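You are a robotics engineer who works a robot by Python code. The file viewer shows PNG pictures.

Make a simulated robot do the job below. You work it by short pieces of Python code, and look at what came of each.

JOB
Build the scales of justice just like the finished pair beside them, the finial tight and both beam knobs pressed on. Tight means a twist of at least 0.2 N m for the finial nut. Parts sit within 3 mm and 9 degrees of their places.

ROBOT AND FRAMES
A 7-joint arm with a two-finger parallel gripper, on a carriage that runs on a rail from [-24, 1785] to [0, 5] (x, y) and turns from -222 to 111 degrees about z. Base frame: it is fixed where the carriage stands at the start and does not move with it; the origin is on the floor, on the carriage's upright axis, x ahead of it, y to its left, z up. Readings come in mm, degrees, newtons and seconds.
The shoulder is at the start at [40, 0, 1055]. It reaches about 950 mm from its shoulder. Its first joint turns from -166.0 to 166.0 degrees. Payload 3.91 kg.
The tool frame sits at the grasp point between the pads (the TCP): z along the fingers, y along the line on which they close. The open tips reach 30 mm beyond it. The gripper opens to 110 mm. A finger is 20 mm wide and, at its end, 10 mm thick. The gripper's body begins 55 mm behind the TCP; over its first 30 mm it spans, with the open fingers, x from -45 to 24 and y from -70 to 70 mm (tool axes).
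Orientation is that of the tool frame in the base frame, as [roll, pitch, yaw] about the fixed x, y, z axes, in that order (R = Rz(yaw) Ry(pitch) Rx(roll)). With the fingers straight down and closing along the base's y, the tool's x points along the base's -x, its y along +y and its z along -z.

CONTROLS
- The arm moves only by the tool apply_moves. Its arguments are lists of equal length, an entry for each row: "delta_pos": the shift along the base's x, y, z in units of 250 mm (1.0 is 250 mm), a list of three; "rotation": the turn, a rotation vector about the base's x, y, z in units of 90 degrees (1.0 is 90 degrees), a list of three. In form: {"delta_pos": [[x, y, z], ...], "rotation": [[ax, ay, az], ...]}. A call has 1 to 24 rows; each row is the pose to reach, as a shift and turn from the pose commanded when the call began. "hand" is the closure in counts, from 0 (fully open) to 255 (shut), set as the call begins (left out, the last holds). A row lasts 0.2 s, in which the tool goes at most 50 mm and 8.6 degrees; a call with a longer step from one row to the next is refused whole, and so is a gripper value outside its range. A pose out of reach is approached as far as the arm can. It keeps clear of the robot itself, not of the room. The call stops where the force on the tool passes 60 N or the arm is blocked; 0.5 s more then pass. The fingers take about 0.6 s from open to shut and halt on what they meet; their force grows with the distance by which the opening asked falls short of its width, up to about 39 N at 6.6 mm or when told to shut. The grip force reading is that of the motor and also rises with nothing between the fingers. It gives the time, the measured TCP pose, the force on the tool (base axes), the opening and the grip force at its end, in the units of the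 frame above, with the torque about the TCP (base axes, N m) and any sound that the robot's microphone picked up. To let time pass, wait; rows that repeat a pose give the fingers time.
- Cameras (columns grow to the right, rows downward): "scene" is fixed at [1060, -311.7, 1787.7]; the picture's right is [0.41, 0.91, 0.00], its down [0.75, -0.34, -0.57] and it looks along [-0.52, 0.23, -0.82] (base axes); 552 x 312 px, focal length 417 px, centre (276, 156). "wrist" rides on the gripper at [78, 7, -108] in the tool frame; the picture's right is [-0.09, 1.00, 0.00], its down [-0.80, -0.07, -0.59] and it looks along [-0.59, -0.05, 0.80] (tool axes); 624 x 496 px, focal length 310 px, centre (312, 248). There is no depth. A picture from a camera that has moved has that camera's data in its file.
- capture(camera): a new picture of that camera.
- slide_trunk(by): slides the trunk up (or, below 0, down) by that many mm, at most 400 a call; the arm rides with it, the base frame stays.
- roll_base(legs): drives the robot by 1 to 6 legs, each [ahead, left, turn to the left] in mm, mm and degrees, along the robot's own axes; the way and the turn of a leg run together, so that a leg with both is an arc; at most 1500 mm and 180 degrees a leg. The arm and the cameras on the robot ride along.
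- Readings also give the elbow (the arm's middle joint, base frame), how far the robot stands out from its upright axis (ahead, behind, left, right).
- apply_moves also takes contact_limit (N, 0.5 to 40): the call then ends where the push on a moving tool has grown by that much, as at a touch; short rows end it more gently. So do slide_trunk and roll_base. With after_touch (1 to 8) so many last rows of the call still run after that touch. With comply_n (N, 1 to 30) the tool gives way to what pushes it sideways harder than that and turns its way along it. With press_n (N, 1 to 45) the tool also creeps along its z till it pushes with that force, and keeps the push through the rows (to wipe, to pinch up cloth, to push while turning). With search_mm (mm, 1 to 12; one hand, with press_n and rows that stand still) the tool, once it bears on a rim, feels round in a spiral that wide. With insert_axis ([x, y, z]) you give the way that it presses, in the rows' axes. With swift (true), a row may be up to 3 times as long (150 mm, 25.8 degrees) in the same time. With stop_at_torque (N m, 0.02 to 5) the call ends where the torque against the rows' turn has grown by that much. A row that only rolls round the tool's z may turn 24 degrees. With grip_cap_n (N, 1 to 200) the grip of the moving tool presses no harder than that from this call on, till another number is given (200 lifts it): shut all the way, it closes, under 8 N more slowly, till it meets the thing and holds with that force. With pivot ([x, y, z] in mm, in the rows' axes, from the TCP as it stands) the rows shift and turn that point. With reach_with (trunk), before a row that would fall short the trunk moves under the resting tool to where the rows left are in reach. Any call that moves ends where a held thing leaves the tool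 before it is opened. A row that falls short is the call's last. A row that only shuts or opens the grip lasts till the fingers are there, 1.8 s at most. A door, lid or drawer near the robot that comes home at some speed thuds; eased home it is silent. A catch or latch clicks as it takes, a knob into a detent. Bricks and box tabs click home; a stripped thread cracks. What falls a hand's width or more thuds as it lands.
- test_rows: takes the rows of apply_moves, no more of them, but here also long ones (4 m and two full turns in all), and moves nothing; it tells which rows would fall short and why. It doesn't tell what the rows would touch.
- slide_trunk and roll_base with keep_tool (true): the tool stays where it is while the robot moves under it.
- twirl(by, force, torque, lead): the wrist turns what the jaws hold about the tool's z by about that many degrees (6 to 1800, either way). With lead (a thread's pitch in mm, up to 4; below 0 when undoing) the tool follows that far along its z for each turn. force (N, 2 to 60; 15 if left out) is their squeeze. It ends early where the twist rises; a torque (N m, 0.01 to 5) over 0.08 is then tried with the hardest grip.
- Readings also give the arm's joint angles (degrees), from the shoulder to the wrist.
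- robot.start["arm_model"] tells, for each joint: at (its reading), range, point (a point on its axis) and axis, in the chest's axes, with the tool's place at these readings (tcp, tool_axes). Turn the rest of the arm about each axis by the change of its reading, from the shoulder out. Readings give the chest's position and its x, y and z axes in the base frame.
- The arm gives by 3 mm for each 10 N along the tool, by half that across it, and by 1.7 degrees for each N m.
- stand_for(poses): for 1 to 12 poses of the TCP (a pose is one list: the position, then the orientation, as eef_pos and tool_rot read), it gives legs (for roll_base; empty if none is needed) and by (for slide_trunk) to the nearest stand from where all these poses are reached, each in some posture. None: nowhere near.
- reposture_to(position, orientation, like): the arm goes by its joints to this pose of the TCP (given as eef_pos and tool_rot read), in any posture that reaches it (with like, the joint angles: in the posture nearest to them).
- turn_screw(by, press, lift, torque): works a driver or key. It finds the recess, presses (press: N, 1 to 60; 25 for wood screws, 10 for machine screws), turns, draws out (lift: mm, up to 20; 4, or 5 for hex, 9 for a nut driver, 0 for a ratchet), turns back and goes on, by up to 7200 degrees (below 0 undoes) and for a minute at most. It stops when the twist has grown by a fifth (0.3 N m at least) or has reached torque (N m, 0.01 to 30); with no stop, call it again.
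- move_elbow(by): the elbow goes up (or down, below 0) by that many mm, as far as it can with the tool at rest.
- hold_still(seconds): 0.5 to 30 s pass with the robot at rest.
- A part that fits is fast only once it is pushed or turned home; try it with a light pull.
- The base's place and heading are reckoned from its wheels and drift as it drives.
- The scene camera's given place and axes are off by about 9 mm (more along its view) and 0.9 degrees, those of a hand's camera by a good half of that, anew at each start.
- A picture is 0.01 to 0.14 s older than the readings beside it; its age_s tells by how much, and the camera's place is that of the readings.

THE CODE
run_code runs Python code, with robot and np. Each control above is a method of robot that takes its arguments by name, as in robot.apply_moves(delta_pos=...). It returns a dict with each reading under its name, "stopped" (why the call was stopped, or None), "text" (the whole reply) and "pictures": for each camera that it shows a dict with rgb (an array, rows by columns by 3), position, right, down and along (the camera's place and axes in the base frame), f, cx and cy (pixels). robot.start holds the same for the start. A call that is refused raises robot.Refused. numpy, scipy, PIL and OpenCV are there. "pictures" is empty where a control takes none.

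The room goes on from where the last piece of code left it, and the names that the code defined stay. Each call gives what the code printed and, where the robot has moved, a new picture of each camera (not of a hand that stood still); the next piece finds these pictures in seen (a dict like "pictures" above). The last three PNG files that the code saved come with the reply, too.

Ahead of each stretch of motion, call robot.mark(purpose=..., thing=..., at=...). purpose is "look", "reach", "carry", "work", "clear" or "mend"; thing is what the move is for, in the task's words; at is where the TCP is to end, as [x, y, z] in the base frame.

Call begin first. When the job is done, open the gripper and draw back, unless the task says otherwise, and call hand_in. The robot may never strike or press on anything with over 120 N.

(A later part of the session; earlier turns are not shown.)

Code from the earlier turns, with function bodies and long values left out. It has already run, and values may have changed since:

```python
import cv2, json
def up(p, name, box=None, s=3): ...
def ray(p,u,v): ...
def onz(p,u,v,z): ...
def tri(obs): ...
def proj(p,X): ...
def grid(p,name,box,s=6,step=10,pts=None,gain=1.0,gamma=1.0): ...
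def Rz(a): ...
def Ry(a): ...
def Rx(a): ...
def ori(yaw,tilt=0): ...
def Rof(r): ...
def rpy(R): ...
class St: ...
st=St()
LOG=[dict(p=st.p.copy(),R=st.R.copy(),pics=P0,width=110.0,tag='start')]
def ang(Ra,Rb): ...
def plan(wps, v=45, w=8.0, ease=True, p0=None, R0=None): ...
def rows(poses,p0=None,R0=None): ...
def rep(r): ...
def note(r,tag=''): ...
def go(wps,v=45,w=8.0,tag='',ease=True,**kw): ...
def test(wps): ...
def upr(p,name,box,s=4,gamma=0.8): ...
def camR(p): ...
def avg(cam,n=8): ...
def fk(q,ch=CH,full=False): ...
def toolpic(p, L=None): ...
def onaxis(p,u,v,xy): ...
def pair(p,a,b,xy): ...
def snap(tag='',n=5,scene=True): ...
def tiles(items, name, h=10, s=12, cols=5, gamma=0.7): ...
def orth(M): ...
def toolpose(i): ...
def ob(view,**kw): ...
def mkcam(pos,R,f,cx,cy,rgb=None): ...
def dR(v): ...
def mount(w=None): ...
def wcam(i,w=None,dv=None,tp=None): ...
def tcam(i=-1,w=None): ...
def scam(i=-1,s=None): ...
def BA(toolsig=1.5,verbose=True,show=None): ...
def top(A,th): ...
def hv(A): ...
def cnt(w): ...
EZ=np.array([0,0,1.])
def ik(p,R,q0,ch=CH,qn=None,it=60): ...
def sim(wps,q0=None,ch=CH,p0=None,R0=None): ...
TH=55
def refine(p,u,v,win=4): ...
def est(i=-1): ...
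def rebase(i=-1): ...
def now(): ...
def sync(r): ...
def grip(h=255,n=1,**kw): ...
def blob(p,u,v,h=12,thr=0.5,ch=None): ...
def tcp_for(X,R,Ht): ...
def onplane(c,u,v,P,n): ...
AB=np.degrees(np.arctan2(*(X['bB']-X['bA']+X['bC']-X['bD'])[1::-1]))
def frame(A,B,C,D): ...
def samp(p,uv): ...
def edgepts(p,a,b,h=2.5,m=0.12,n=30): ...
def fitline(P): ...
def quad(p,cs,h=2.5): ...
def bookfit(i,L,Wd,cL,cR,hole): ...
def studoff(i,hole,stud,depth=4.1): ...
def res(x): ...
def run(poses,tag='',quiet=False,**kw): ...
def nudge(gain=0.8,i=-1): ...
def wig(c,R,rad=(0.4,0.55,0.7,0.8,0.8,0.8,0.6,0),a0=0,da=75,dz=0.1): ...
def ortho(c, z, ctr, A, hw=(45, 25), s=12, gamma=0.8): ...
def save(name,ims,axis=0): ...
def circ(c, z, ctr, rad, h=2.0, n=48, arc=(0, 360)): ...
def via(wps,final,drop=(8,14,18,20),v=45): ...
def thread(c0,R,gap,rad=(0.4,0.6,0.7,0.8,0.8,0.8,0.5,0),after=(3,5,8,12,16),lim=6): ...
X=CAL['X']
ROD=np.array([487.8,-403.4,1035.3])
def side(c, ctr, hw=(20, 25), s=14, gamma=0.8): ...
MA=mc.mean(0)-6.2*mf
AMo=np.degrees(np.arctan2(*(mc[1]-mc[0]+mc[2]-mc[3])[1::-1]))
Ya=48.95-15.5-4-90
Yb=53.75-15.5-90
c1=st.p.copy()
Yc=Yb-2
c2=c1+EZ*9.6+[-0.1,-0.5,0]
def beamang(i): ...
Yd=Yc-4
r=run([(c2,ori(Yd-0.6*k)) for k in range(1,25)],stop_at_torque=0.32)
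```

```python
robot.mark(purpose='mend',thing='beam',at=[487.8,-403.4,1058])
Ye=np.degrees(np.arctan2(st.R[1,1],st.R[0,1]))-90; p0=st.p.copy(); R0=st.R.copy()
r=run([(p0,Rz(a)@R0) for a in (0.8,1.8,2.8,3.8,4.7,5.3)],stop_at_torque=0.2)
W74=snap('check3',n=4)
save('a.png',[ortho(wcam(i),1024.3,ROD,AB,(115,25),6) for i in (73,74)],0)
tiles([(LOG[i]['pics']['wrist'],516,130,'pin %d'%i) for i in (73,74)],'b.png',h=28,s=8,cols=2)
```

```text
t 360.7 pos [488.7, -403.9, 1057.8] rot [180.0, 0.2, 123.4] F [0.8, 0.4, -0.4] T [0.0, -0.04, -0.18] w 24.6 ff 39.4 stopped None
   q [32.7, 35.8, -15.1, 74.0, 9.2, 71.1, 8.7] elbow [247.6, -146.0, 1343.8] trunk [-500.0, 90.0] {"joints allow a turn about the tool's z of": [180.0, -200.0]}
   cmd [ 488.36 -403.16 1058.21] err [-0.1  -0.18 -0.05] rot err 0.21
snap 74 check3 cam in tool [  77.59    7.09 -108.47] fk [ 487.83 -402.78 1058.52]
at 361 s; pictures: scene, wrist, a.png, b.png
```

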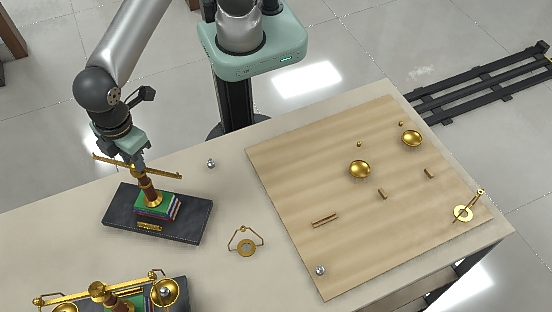

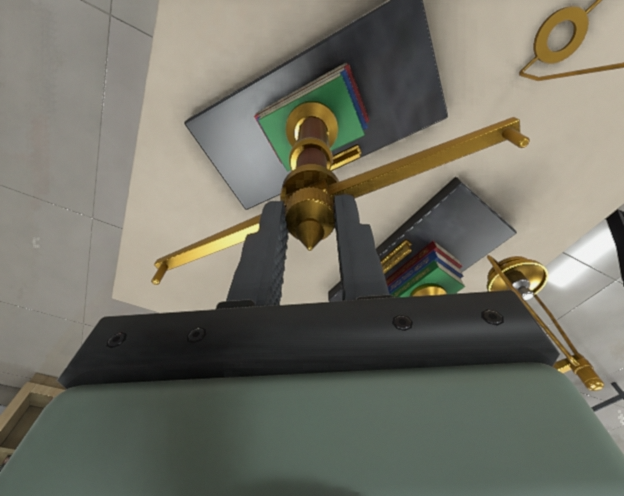

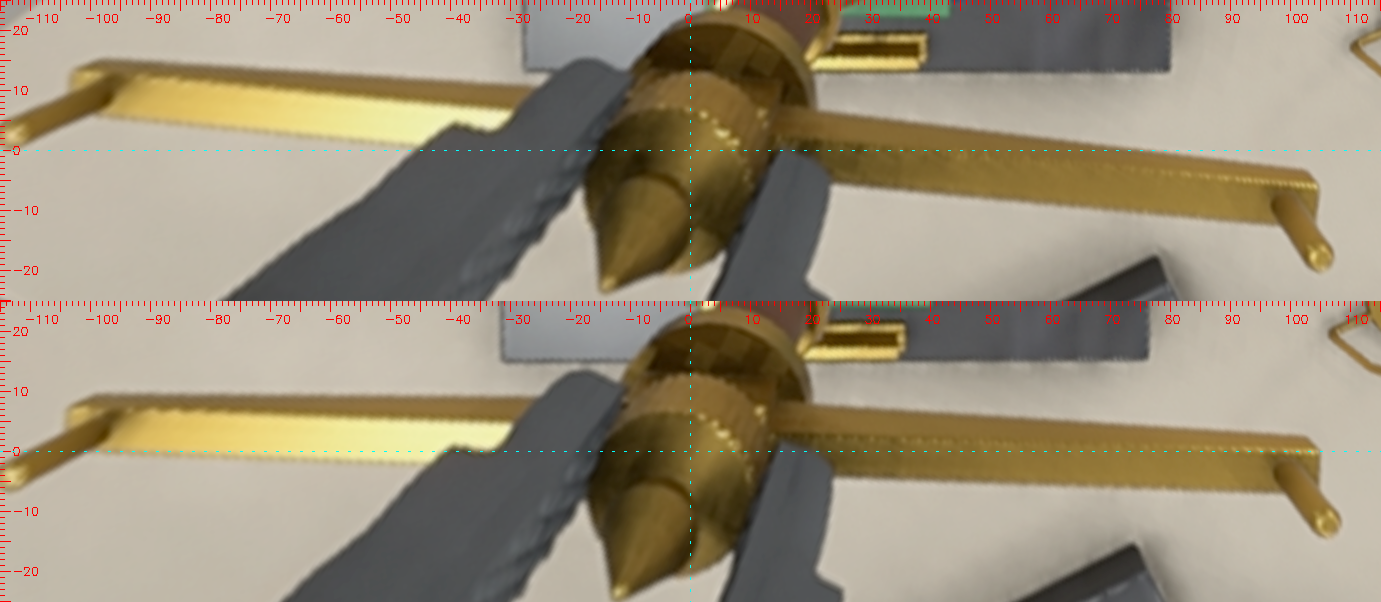

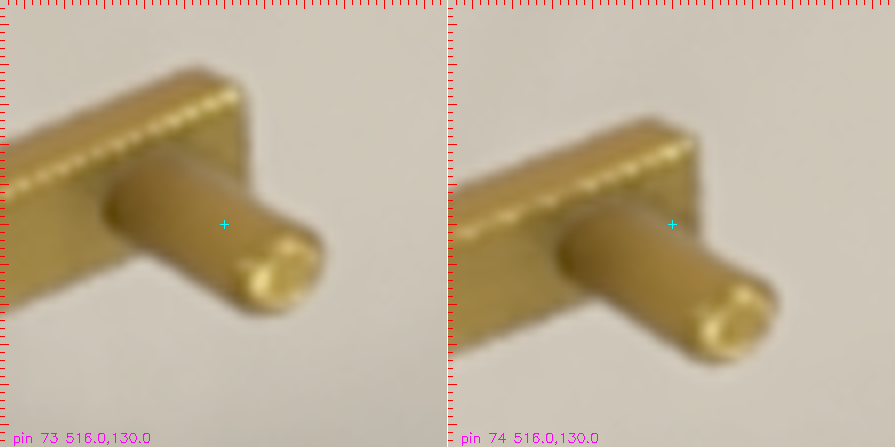

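```python
r=robot.hold_still(seconds=0.5); st.last=r; rep(r)
tiles([(LOG[i]['pics']['wrist'],310,205,'nut %d'%i) for i in (71,72,73,74)],'b.png',h=36,s=10,cols=2,gamma=0.6)
def diff(i,j,box=(270,160,350,260)):
    a=LOG[i]['pics']['wrist']['rgb'][box[1]:box[3],box[0]:box[2]].astype(float); b=LOG[j]['pics']['wrist']['rgb'][box[1]:box[3],box[0]:box[2]].astype(float)
    return cv2.resize(np.clip(128+5*(a-b),0,255).astype(np.uint8),None,fx=6,fy=6,interpolation=cv2.INTER_NEAREST)
save('c.png',[diff(72,71),diff(73,72),diff(74,73)],1)
```

```text
t 361.2 pos [488.7, -403.9, 1057.8] rot [-179.9, 0.4, 123.7] F [-0.1, 0.6, 0.2] T [0.03, -0.02, -0.08] w 24.6 ff 38.8 stopped None
   q [32.7, 35.8, -15.1, 74.0, 9.2, 71.1, 8.4] elbow [247.6, -146.0, 1343.8] trunk [-500.0, 90.0] {'mean force': [-0.22, 0.35, -0.35]}
at 361 s; pictures: scene, wrist, b.png, c.png
```

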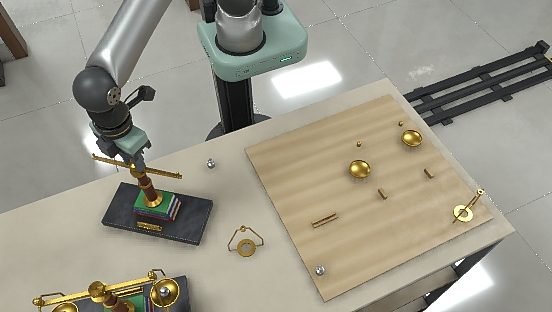

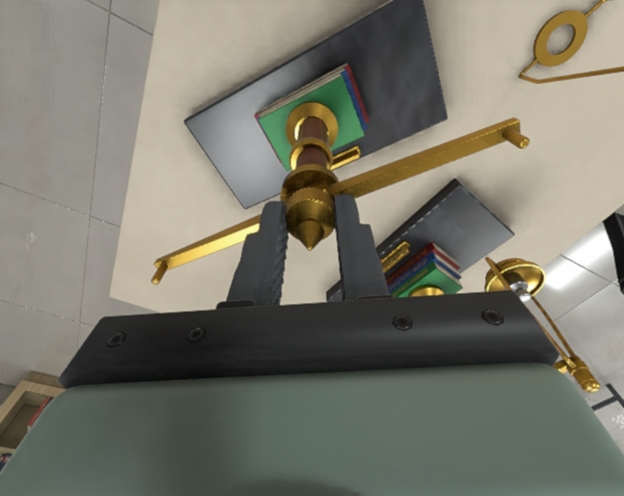

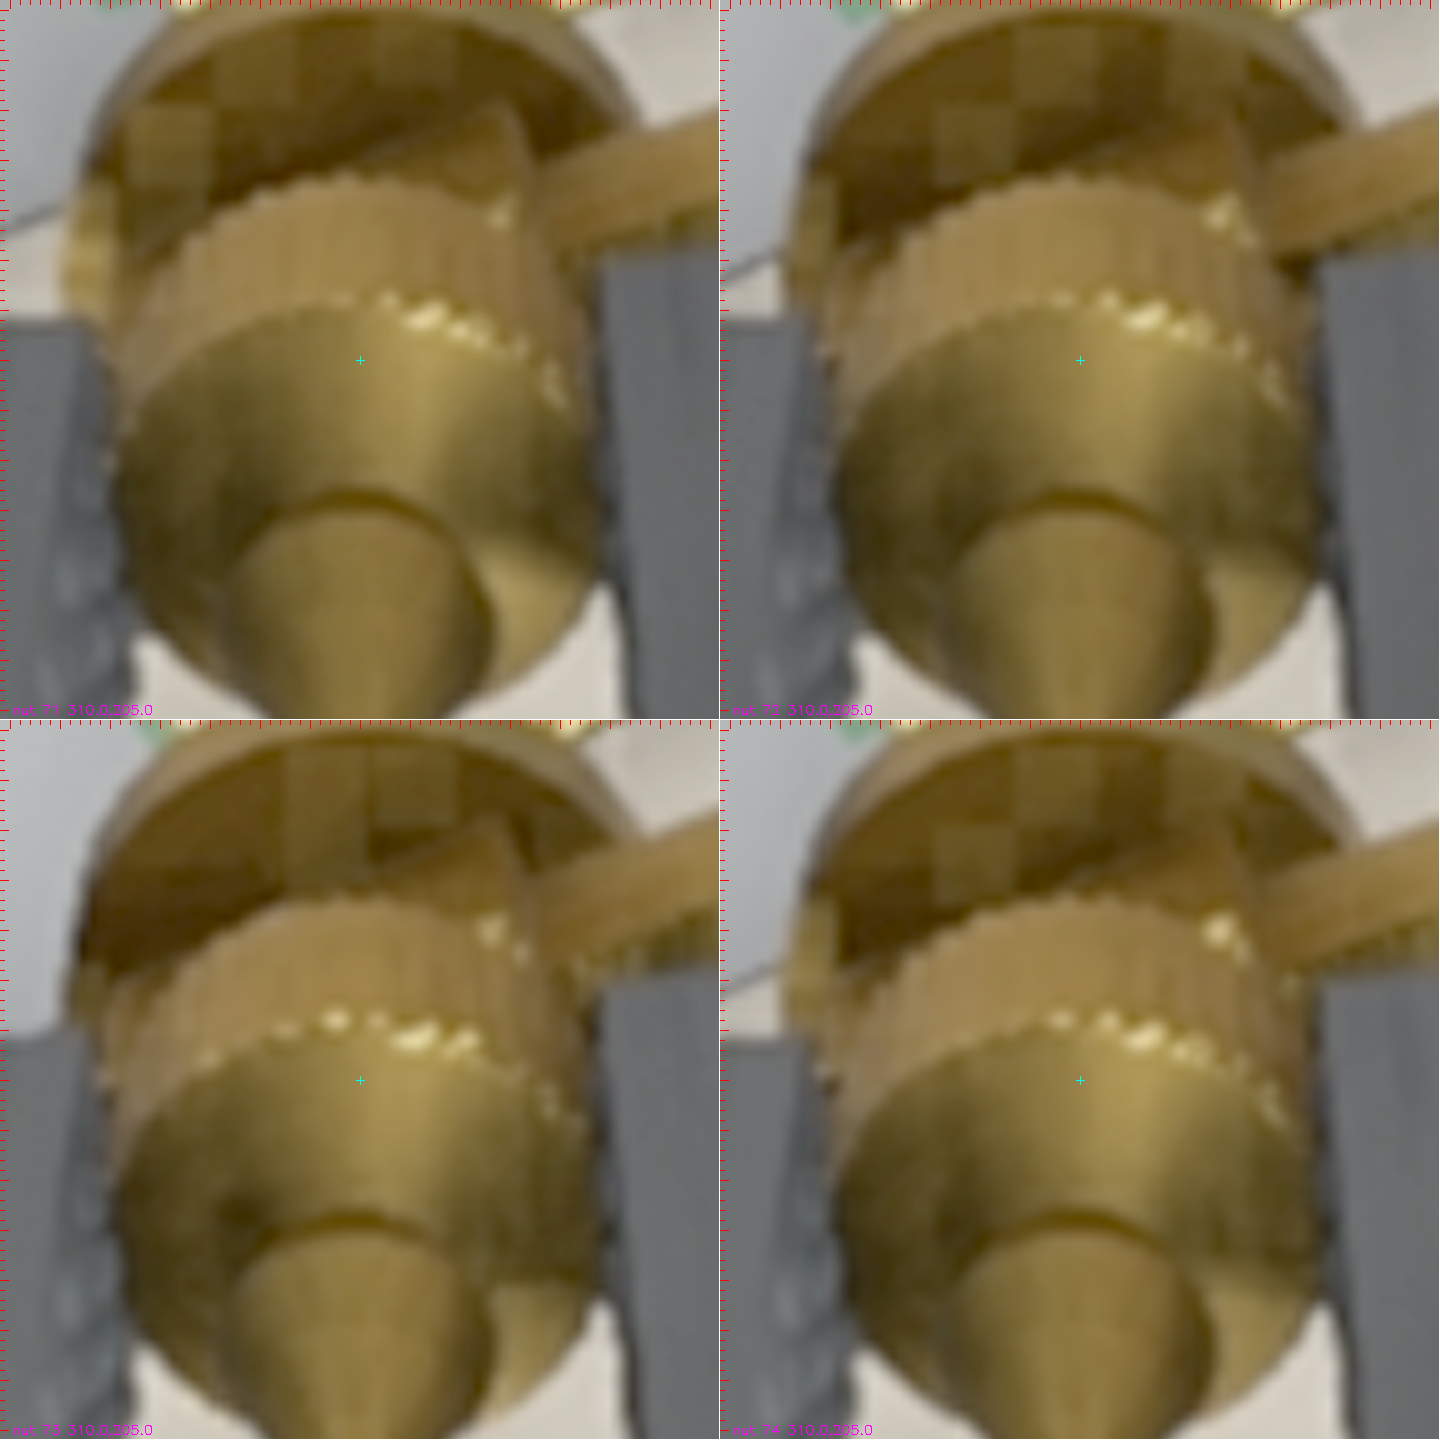

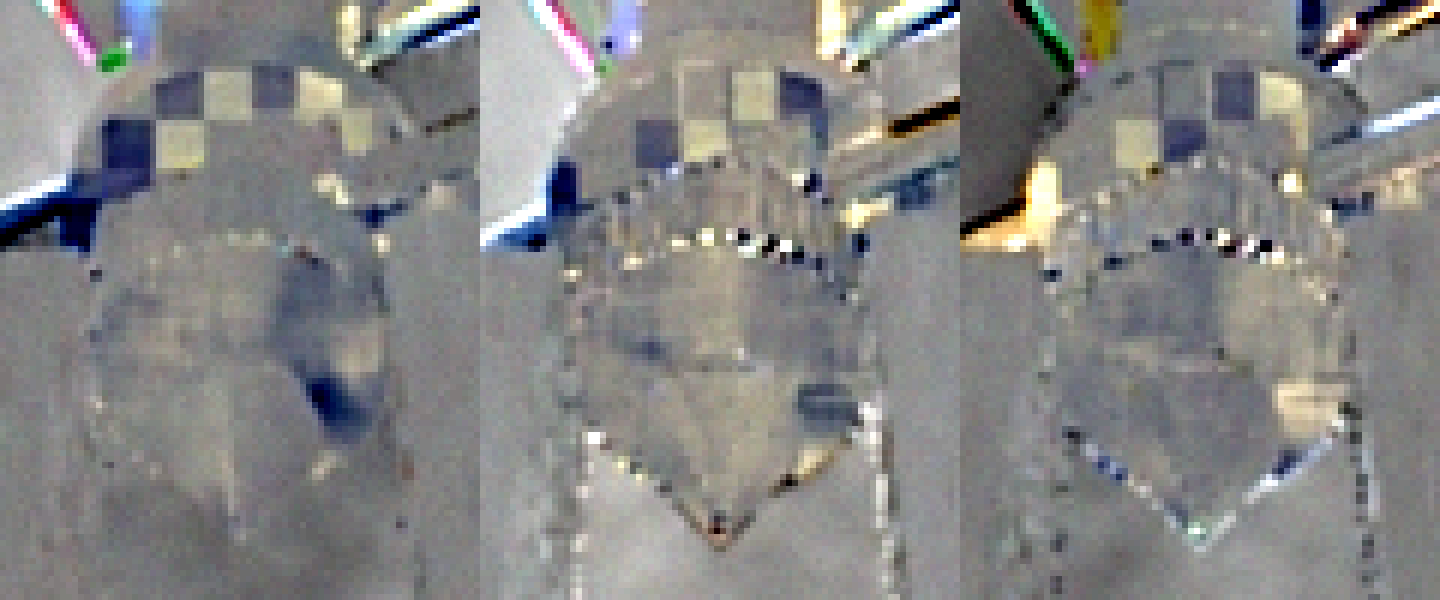

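```python
def beamang(i,z=1024.3):
    c=wcam(i); P=[]
    for a,b in ((50,90),(-90,-50)):
        # far top edge of the arm against the table
        ss=np.linspace(a,b,15); tt=np.arange(-16,16,0.1)
        I=samp(c,proj(c,np.r_[ROD[:2],z]+ss[:,None,None]*hv(AB)+tt[None,:,None]*hv(AB+90)))
        sat=(I[...,0]-I[...,2])>45
        for s_,row in zip(ss,sat):
            j=np.where(row)[0]
            if len(j): P.append((s_,tt[j[0]]))
    P=np.array(P); k=np.polyfit(P[:,0],P[:,1],1); return np.degrees(np.arctan(k[0])).round(2),k[1].round(2)
print([beamang(i) for i in (71,72,73,74)])
p0=st.p.copy(); R0=st.R.copy()
r=run([(p0,Rz(0.22*k)@R0) for k in range(1,11)],stop_at_torque=0.2)
W75=snap('check4',n=4)
print(beamang(75))
```

```text
[(np.float64(0.55), np.float64(-4.0)), (np.float64(-3.18), np.float64(-3.79)), (np.float64(-5.09), np.float64(-3.81)), (np.float64(-1.81), np.float64(-3.96))]
t 363.3 pos [488.7, -403.9, 1057.8] rot [180.0, 0.2, 125.5] F [0.8, 0.5, -0.6] T [0.02, -0.01, -0.08] w 24.6 ff 39.2 stopped None
   q [32.9, 35.8, -14.7, 74.0, 8.9, 71.1, 6.7] elbow [246.8, -143.5, 1341.2] trunk [-500.0, 90.0] {"joints allow a turn about the tool's z of": [190.0, -210.0]}
   cmd [ 488.36 -403.16 1058.21] err [-0.04 -0.09 -0.24] rot err 0.31
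snap 75 check4 cam in tool [  78.49    6.88 -108.47] fk [ 487.95 -402.59 1058.13]
(np.float64(0.08), np.float64(-3.9))
at 363 s; pictures: scene, wrist
```

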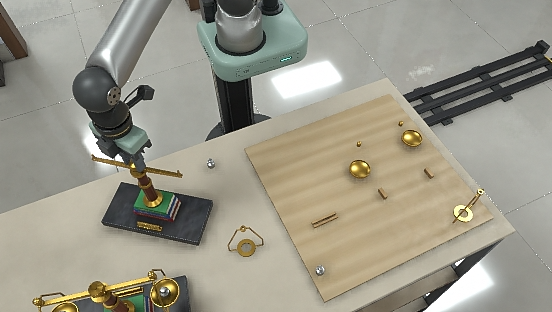

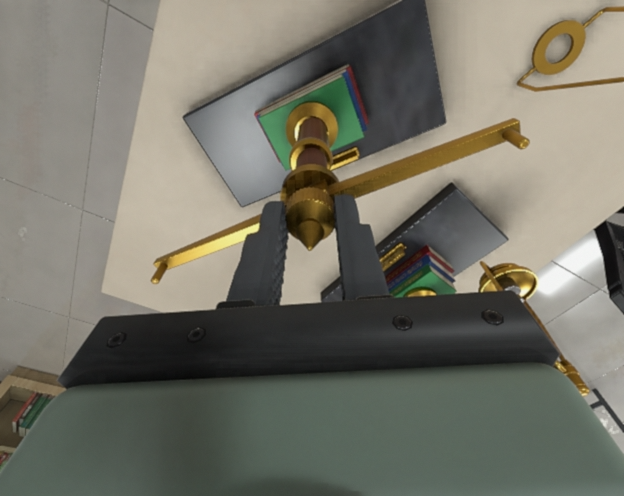

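```python
def vplane(c,ctr,A,hw=(55,65),s=6,gamma=0.8):
    a=np.arange(-hw[0]*s,hw[0]*s+1)/s; b=np.arange(hw[1]*s,-hw[1]*s-1,-1)/s
    P=np.array(ctr,float)+a[None,:,None]*hv(A)+b[:,None,None]*EZ
    uv=proj(c,P).astype(np.float32)
    t=cv2.remap(c['rgb'],uv[...,0],uv[...,1],cv2.INTER_CUBIC); t=(255*(t/255.)**gamma).astype(np.uint8).copy()
    H,Wd=t.shape[:2]
    for k in range(-int(hw[0]),int(hw[0])+1):
        if k%5==0 or s>9: cv2.line(t,(Wd//2+k*s,0),(Wd//2+k*s,10 if k%5==0 else 4),(255,0,0),1)
        if k%10==0: cv2.putText(t,str(k),(Wd//2+k*s-6,22),cv2.FONT_HERSHEY_SIMPLEX,0.4,(255,0,0),1)
    for k in range(-int(hw[1]),int(hw[1])+1):
        z=int(round(ctr[2]))+k
        if z%5==0 or s>9: cv2.line(t,(0,H//2-k*s),(10 if z%5==0 else 4,H//2-k*s),(255,0,0),1)
        if z%10==0: cv2.putText(t,str(z),(12,H//2-k*s+4),cv2.FONT_HERSHEY_SIMPLEX,0.4,(255,0,0),1)
    for k in range(0,H,12): t[k:k+3,Wd//2]=(0,255,255)
    return t
EA=X['eyeA'].copy(); print(EA,X['ringA'])
EB=tri([(scam(2),480,191.2)]+[(scam(2),480,191.2)])[0] if False else onz(scam(2),480,191.2,EA[2]+8); RB=onz(scam(2),463,213,812.3); print(EB,RB)
save('a.png',[ortho(wcam(24),802,EA,0,(55,55),5),ortho(wcam(31),802,EA,0,(55,55),5),ortho(wcam(8),802,EA,0,(55,55),5)],1)
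save('b.png',[ortho(wcam(49),810,RB,0,(55,55),5),ortho(wcam(50),810,RB,0,(55,55),5),ortho(scam(2),810,RB,0,(55,55),5)],1)
```

```text
[ 672.01 -231.44  917.85] [ 672.01 -231.44  804.59]
[812.11 314.79 925.85] [813.02 315.8  812.3 ]
at 363 s; pictures: a.png, b.png
```

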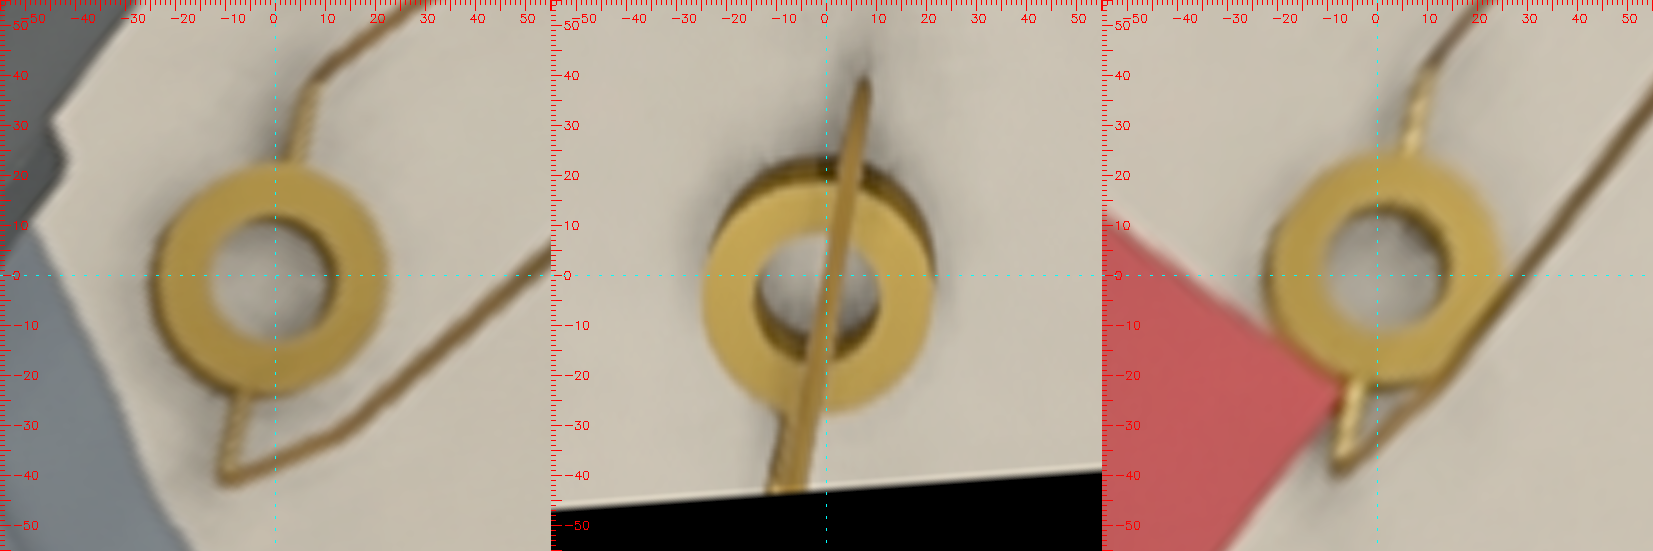

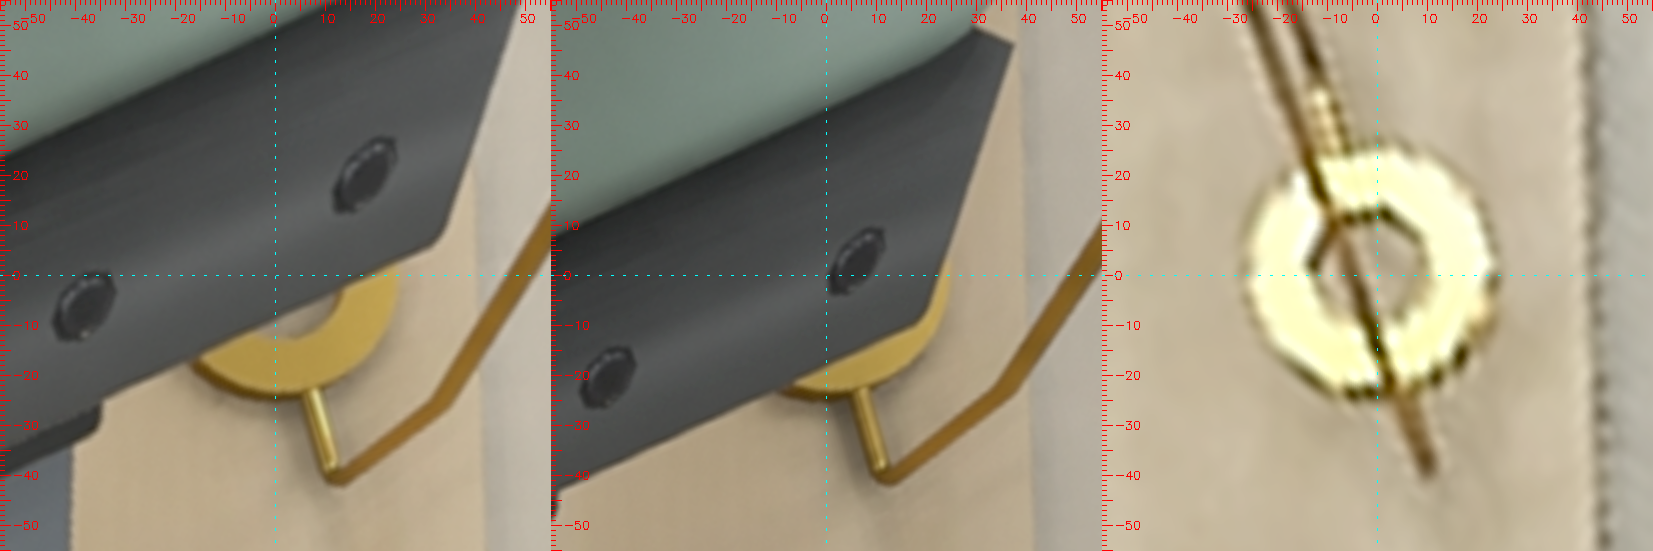

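```python
cA=np.r_[EA[:2],860]
save('a.png',[vplane(wcam(i),cA,78,(50,66),5) for i in (24,22,67)],1)
save('b.png',[ortho(wcam(i),917.8,EA,78,(18,14),14) for i in (24,17,67)],1)
save('c.png',[vplane(wcam(1),np.r_[(MA+100*hv(AMo))[:2],980],AMo,(32,72),7),vplane(wcam(1),np.r_[(MA-100*hv(AMo))[:2],980],AMo,(32,72),7)],1)
```

```text
at 363 s; pictures: a.png, b.png, c.png
```

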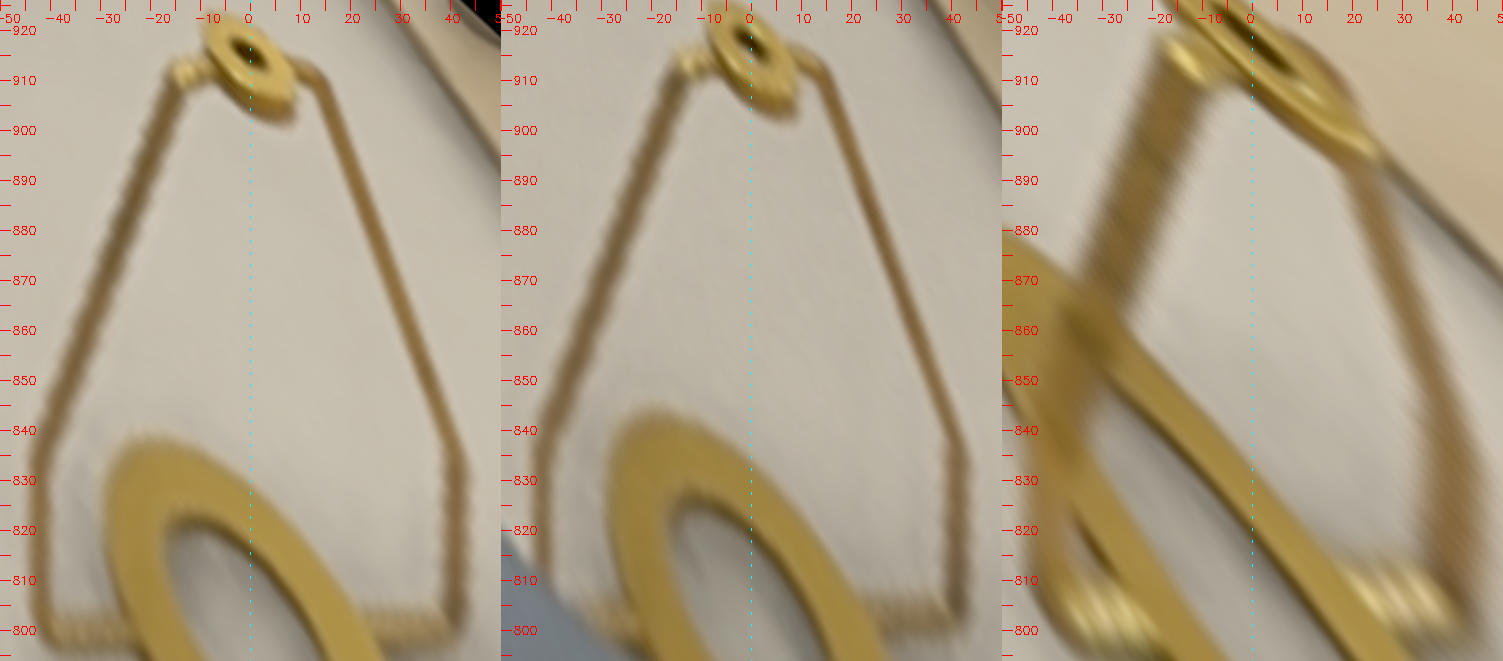

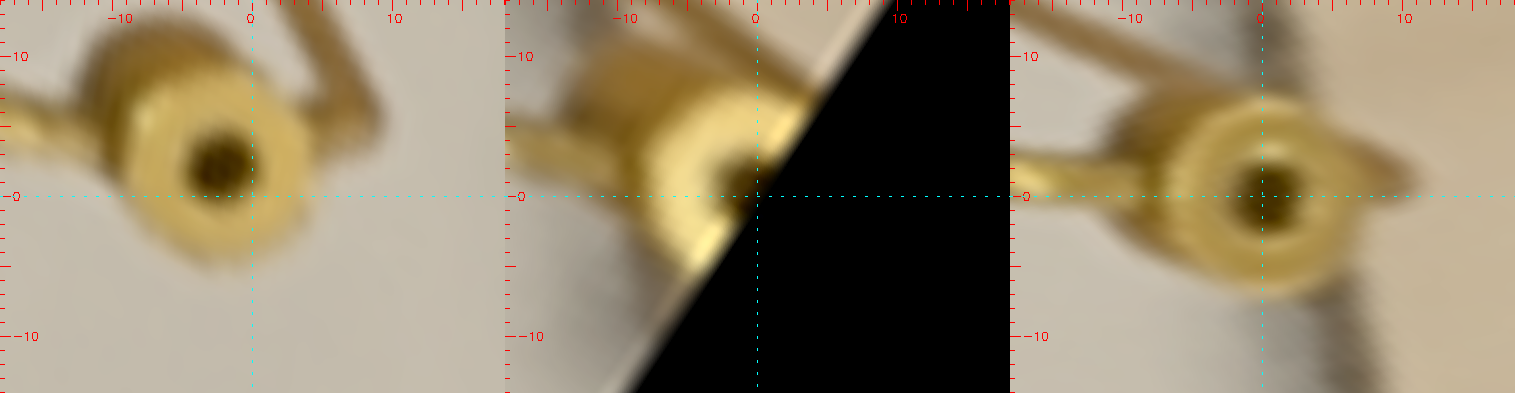

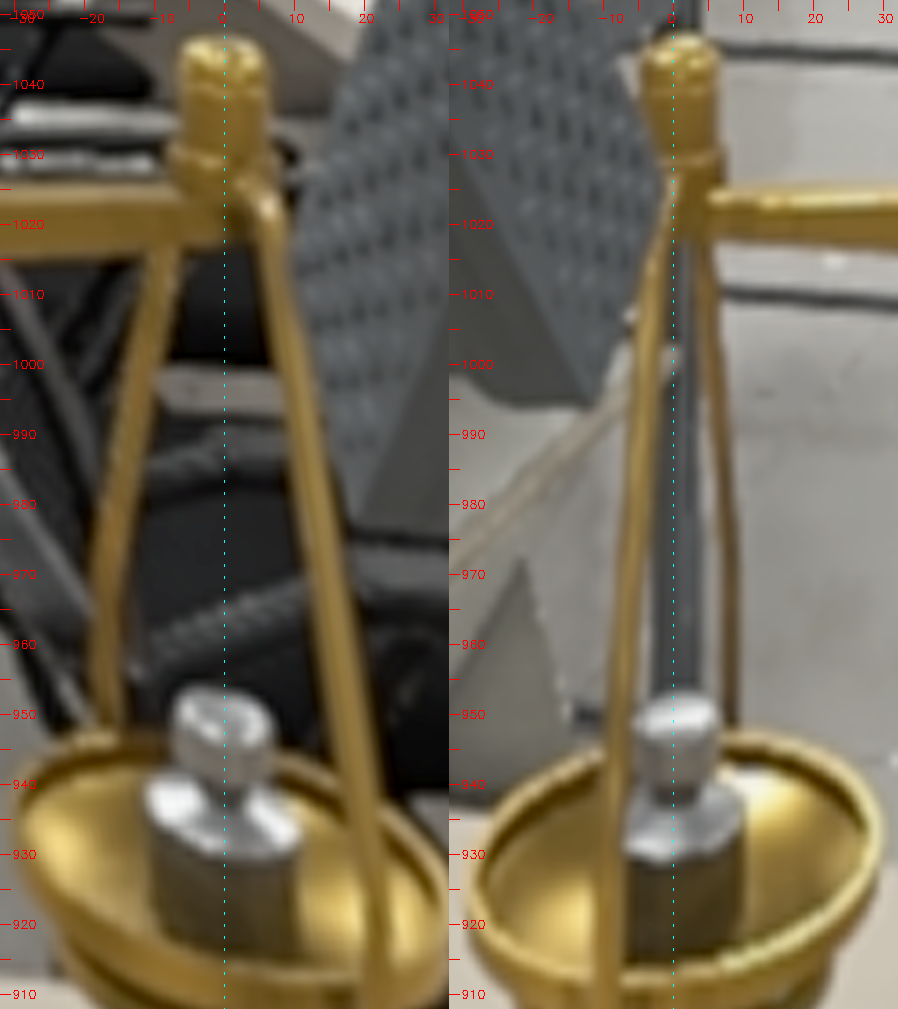

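```python
PIN={1:np.r_[(ROD+100*hv(AB))[:2],1038.8],2:np.r_[(ROD-100*hv(AB))[:2],1038.8]}
Ah=348; Rh=top(Ah,TH); gh=EA*[1,1,0]-14*hv(Ah)+EZ*831.5
R2=top(AB,TH); ph2=PIN[2]*[1,1,0]-14*hv(AB)+EZ*(1030.3-86)
wps=[(st.p+EZ*50,st.R),((530,-280,1110),top(80,20)),((590,-195,980),top(15,45)),(gh+EZ*30-45*hv(Ah),Rh),(gh,Rh),(gh+EZ*40,Rh),((540,-190,950),top(10,TH)),((375,-300,965),top(35,TH)),((340,-480,968),top(50,TH)),(ph2+EZ*22-40*hv(AB),R2),(ph2+EZ*22,R2),(ph2,R2)]
q=sim(wps); t=test(wps)
print('B')
Ab2=16; Rh2=top(Ab2,TH); EB=np.array([812.5,315.3,925.7]); gh2=EB*[1,1,0]-14*hv(Ab2)+EZ*839.5
R1=top(AB+180,TH); ph1=PIN[1]*[1,1,0]+14*hv(AB)+EZ*(1030.3-86)
wps2=[(st.p+EZ*50,st.R),((520,-200,1110),top(200,20)),((620,100,980),top(300,45)),(gh2+EZ*30-45*hv(Ab2),Rh2),(gh2,Rh2),(gh2+EZ*40,Rh2),((720,100,950),top(320,TH)),((620,-200,968),top(250,TH)),(ph1+EZ*22+40*hv(AB),R1),(ph1,R1)]
sim(wps2); t=test(wps2)
```

```text
[ 488. -403. 1108.] q [ 36.  34. -10.  68.   5.  78.   9.] err 0.0 elbow [ 232. -148. 1350.] wrist [ 488. -402. 1313.]
[ 530. -280. 1110.] q [33. 32. -5. 73. 20. 85. 59.] err 0.0 elbow [ 235. -130. 1357.] wrist [ 518. -349. 1303.]
[ 590. -195.  980.] q [ 32.  28.   3. 112.  81.  29.  65.] err 0.0 elbow [ 219. -109. 1375.] wrist [ 450. -233. 1125.]
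[ 614. -219.  862.] q [ 14.  44. -12. 116. 157.  38.  19.] err 0.0 elbow [ 323.  -78. 1301.] wrist [ 450. -184.  979.]
[ 658. -229.  832.] q [ 16.  51.  -8. 106. 159.  35.  17.] err 0.0 elbow [ 346.  -95. 1264.] wrist [ 494. -194.  949.]
[ 658. -229.  872.] q [ 19.  46.  -6. 108. 158.  30.  17.] err 0.0 elbow [ 323.  -99. 1293.] wrist [ 494. -194.  989.]
[ 540. -190.  950.] q [ 33.  27.  -1. 127. 117.  39.  28.] err 0.0 elbow [ 216. -113. 1375.] wrist [ 375. -219. 1068.]
[ 375. -300.  965.] q [ 57.  30.  -8. 119.  66.  68.  34.] err 0.0 elbow [ 157. -187. 1367.] wrist [ 237. -396. 1083.]
[ 340. -480.  968.] q [69. 52. -6. 73. 47. 94. 42.] err 0.0 elbow [ 151. -302. 1261.] wrist [ 232. -609. 1086.]
[ 397. -528.  966.] q [ 68.  66.  -3.  46.  47. 103.  53.] err 0.0 elbow [ 175. -335. 1178.] wrist [ 298. -663. 1084.]
[ 420. -495.  966.] q [65. 61. -1. 55. 47. 97. 51.] err 0.0 elbow [ 186. -319. 1208.] wrist [ 321. -631. 1084.]
[ 420. -495.  944.] q [66. 63. -1. 55. 46. 96. 50.] err 0.0 elbow [ 187. -323. 1197.] wrist [ 321. -631. 1062.]
every row is in reach
B
[ 488. -403. 1108.] q [ 36.  34. -10.  68.   5.  78.   9.] err 0.0 elbow [ 232. -148. 1350.] wrist [ 488. -402. 1313.]
[ 520. -200. 1110.] q [ 21.  29.   4.  78. -14.  90. -35.] err 0.0 elbow [ 245.  -74. 1369.] wrist [ 586. -176. 1303.]
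[620. 100. 980.] q [-21.  37.   4.  94. -58.  60. -60.] err 0.0 elbow [ 283.   96. 1335.] wrist [ 548.  226. 1125.]
[756. 299. 870.] q [ -17.   58.   13.   81. -139.   19.  -44.] err 0.0 elbow [ 366.  105. 1226.] wrist [594. 253. 987.]
[799. 311. 840.] q [ -21.   66.    5.   66. -133.   12.  -45.] err 0.0 elbow [ 378.  136. 1173.] wrist [638. 265. 957.]
[799. 311. 880.] q [ -25.   62.   -1.   68. -128.    8.  -46.] err 0.0 elbow [ 363.  146. 1200.] wrist [638. 265. 997.]
[720. 100. 950.] q [-21.  47.  -1.  87. -79.  46. -60.] err 0.0 elbow [ 322.  109. 1289.] wrist [ 591.  208. 1068.]
[ 620. -200.  968.] q [  2.  52.  -4.  73. -50.  80. -54.] err 0.0 elbow [ 362.  -11. 1261.] wrist [ 677.  -42. 1086.]
[ 579. -279.  966.] q [ 10.  54.  -4.  69. -46.  87. -52.] err 0.0 elbow [ 365.  -62. 1247.] wrist [ 678. -144. 1084.]
[ 555. -311.  944.] q [ 14.  54.  -3.  73. -48.  82. -50.] err 0.0 elbow [ 359.  -82. 1249.] wrist [ 655. -176. 1062.]
would fall short: row 4 (row 4: joint 6 at its end (1 is at the shoulder); short by 155.0 mm and 168.0 degrees; another posture of the arm reaches the last pose; with reach_with the robot looks for a place from which the rows are in reach)
at 363 s; pictures: scene, wrist
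```

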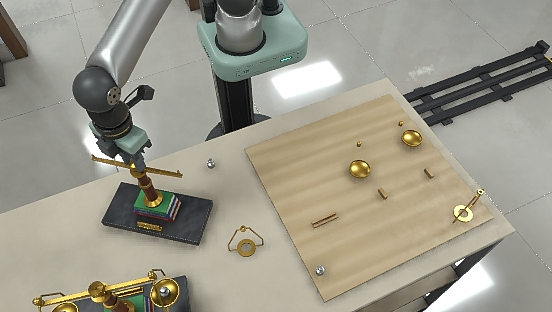

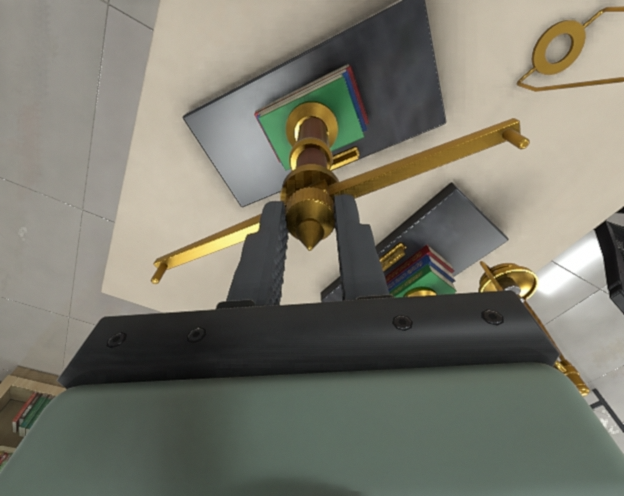

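```python
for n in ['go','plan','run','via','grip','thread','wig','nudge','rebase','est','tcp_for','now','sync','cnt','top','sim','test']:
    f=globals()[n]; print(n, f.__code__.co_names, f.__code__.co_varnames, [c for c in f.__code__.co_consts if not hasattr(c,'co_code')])
print([cnt(w) for w in (110,104,86,40,20,0)])
print(np.round(top(348,55),3))
from PIL import Image
Image.fromarray(LOG[-1]['pics']['scene']['rgb'] if 'scene' in LOG[-1]['pics'] else seen['scene']['rgb']).resize((1656,936),Image.BICUBIC).save('/tmp/s.png')
```

```text
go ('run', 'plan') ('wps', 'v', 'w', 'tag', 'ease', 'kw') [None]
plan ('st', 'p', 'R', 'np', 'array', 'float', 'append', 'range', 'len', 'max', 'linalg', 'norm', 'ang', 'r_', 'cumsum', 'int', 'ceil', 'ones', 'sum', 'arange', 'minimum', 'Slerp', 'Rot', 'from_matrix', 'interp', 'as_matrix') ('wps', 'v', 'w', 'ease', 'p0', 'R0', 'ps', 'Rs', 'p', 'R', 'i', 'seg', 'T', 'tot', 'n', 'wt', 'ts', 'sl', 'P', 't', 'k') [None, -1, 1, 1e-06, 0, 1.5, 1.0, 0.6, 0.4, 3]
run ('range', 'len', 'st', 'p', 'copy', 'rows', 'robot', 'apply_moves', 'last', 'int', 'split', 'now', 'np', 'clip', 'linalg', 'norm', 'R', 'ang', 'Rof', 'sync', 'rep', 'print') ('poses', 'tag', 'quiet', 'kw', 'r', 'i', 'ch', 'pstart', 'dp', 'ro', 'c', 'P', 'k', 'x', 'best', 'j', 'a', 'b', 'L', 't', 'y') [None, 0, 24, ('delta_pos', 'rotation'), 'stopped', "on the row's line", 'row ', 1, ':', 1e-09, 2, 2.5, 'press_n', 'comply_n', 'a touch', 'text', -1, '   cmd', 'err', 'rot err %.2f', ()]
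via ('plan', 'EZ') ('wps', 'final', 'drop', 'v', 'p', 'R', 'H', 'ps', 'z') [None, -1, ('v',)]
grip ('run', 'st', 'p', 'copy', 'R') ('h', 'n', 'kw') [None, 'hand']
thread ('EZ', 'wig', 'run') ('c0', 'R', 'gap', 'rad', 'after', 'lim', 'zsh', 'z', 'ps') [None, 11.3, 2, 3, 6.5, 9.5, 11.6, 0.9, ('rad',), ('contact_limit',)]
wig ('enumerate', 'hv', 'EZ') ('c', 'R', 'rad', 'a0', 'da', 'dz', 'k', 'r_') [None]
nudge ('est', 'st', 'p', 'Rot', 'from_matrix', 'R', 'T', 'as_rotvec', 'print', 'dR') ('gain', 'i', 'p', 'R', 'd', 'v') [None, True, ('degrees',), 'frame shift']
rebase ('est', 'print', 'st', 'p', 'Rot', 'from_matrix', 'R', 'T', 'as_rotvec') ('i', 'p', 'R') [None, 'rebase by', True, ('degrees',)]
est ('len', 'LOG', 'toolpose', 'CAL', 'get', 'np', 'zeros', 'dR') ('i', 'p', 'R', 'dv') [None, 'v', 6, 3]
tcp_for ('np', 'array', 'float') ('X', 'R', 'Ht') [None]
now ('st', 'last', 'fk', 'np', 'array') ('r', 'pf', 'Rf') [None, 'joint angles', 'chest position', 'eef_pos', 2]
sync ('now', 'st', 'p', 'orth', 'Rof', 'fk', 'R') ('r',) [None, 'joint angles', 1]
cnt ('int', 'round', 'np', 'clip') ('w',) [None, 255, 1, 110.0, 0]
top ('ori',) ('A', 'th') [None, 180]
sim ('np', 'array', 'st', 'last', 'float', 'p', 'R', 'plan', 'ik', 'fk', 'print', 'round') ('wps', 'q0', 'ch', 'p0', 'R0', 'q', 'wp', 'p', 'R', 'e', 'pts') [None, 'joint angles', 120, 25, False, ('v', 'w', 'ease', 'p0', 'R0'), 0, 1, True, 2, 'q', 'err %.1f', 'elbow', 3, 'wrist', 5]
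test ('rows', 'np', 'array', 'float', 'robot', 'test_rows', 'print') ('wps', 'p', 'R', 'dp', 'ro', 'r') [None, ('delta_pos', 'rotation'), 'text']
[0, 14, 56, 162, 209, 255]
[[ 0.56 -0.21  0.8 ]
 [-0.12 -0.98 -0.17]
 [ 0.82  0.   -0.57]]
at 363 s; pictures: s.png
```

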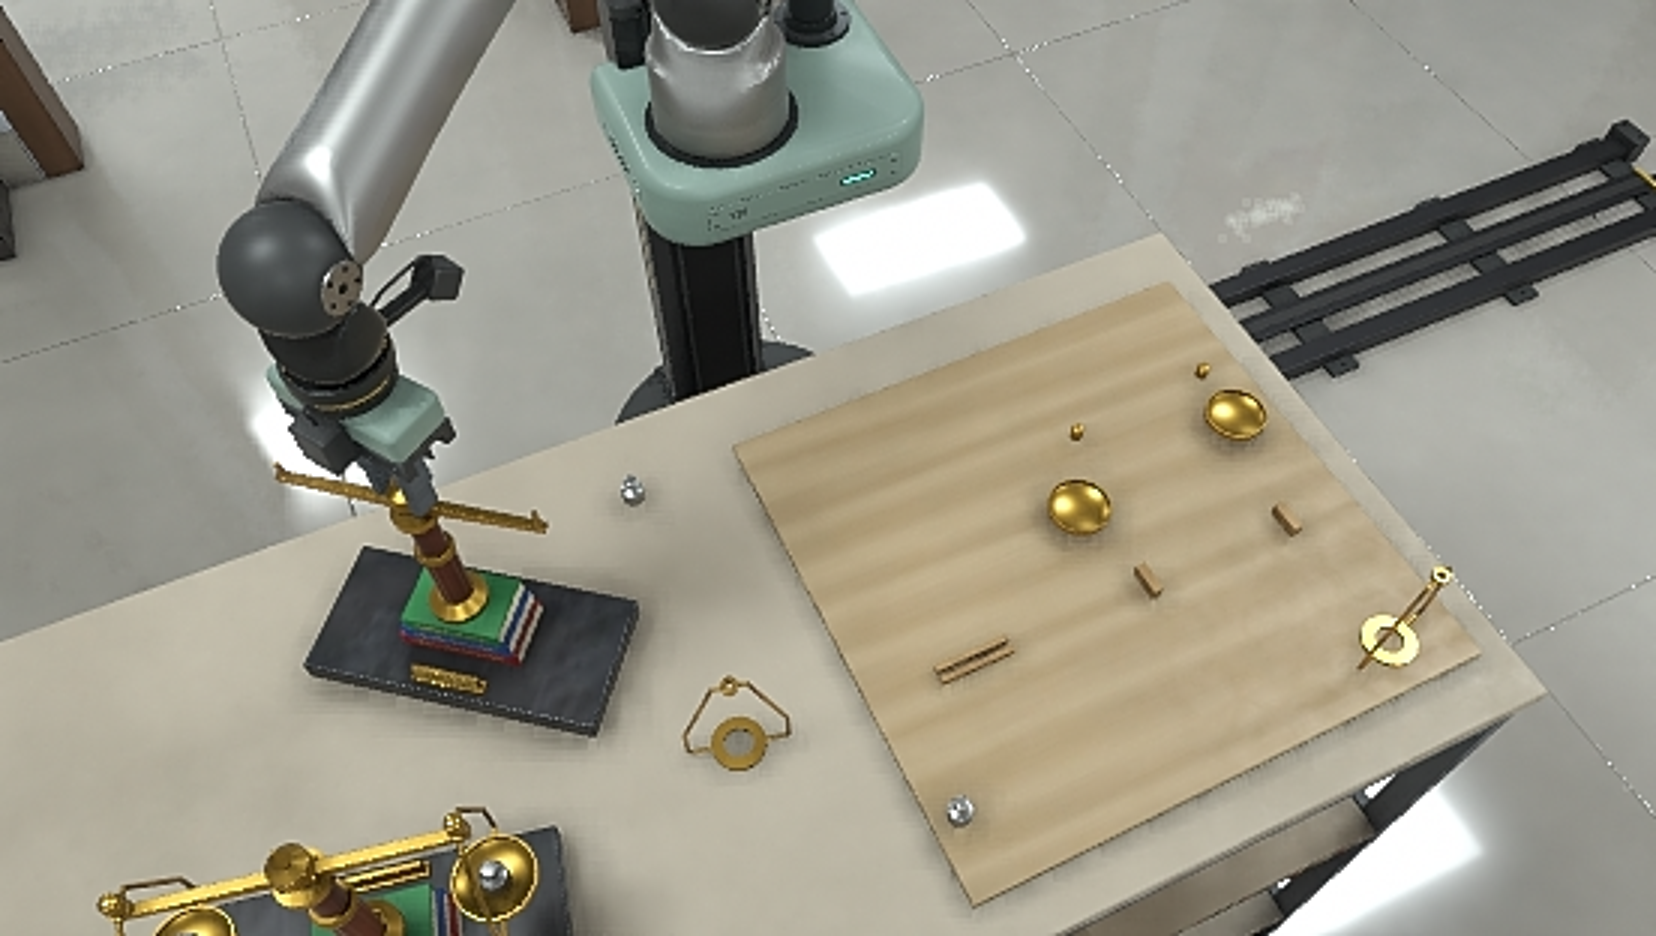

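```python
print(LOG[-1]['width'])
robot.mark(purpose='clear',thing='finial',at=[488.4,-403.2,1108.2])
r=grip(cnt(44),grip_cap_n=20)
r=go([wps[0]],v=30)
robot.mark(purpose='reach',thing='first hanger',at=[float(x) for x in gh])
r=go(wps[1:4],hand=cnt(108))
snap('pre hanger A')
```

```text
24.6
t 363.9 pos [488.7, -403.8, 1057.8] rot [-180.0, 0.3, 125.9] F [0.1, -0.4, -0.3] T [0.03, 0.01, 0.04] w 43.4 ff 0.0 stopped None
   q [33.0, 35.7, -14.6, 74.0, 8.9, 71.1, 6.4] elbow [246.8, -143.5, 1341.2] trunk [-500.0, 90.0] {'mean force': [-0.1, -0.12, 0.31], "joints allow a turn about the tool's z of": [190.0, -210.0]}
   cmd [ 488.36 -403.16 1058.21] err [-0.11 -0.11  0.23] rot err 0.13
t 365.0 pos [486.7, -404.7, 1107.9] rot [-180.0, 0.3, 125.9] F [0.6, -0.1, -0.2] T [-0.03, 0.02, 0.01] w 43.4 ff 0.1 stopped None
   q [33.3, 34.3, -14.9, 68.5, 8.5, 77.9, 6.8] elbow [241.1, -142.1, 1348.3] trunk [-500.0, 90.0] {"joints allow a turn about the tool's z of": [180.0, -200.0]}
   cmd [ 488.36 -403.16 1108.21] err [-1.38 -1.12 -0.36] rot err 0.13
t 369.5 pos [612.6, -220.6, 860.2] rot [179.8, -55.0, -12.1] F [-0.6, -0.2, 0.0] T [-0.01, 0.01, 0.0] w 108.2 ff 0.0 stopped None
   q [12.4, 44.8, -14.1, 116.2, 157.1, 38.6, 20.5] elbow [323.6, -71.1, 1299.8] trunk [-500.0, 90.0] {"joints allow a turn about the tool's z of": [170.0, -290.0]}
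   cmd [ 614.3  -219.17  861.5 ] err [-1.19 -0.51 -0.57] rot err 0.29
snap 76 pre hanger A cam in tool [  77.89    5.01 -108.25] fk [ 613.63 -218.75  861.65]
at 369 s; pictures: scene, wrist
```

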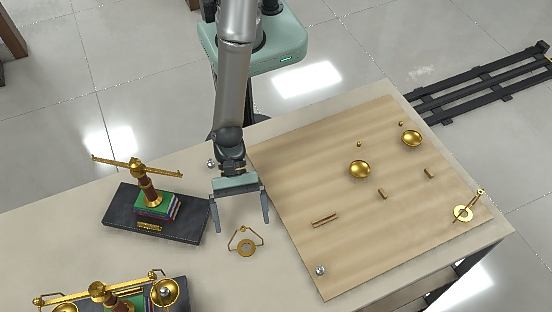

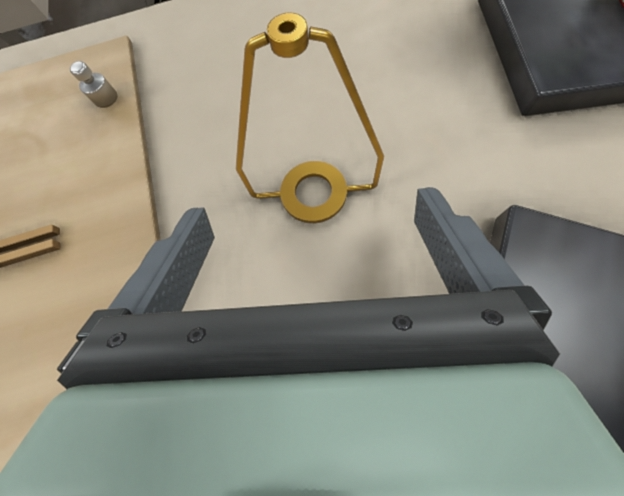

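```python
c=wcam(76)
def hangpts(E,A):
    h=hv(A); E=np.array(E,float)
    return [E]+[E+s*r*h-EZ*z for s in (1,-1) for r,z in ((14,3),(41.5,81.7),(41.5,115.4))]+[E-EZ*113.2]
P=hangpts(EA,78)
print([np.round(proj(c,x),1) for x in P])
try:
    print(circ(c,917.8,EA[:2],7.0,h=2.0)); print(circ(c,917.8,EA[:2],2.5,h=1.5)); print(circ(c,804.5,EA[:2],23.5,h=3)); print(circ(c,804.5,EA[:2],12.5,h=3))
except Exception as e: print(e)
grid(c,'/tmp/a.png',(220,0,400,240),s=5,pts=[proj(c,x) for x in P])
```

```text
[array([284.9,  27.4]), array([247. ,  40.6]), array([238.5, 170.5]), array([253.1, 196.9]), array([326.2,  31. ]), array([378.3, 157.1]), array([372.3, 186.2]), array([311.8, 190. ])]
(array([ 672.17, -231.82,  917.8 ]), np.float64(6.871636706683602), 48, 0.07781318589248887)
(array([ 672.15, -232.05,  917.8 ]), np.float64(2.888028253290956), 48, 0.050441264748435355)
(array([ 671.29, -231.77,  804.5 ]), np.float64(23.822013778537244), 48, 0.21324561117752872)
(array([ 672.41, -232.26,  804.5 ]), np.float64(12.755855834071449), 48, 0.045373546075228255)
at 369 s; pictures: a.png
```

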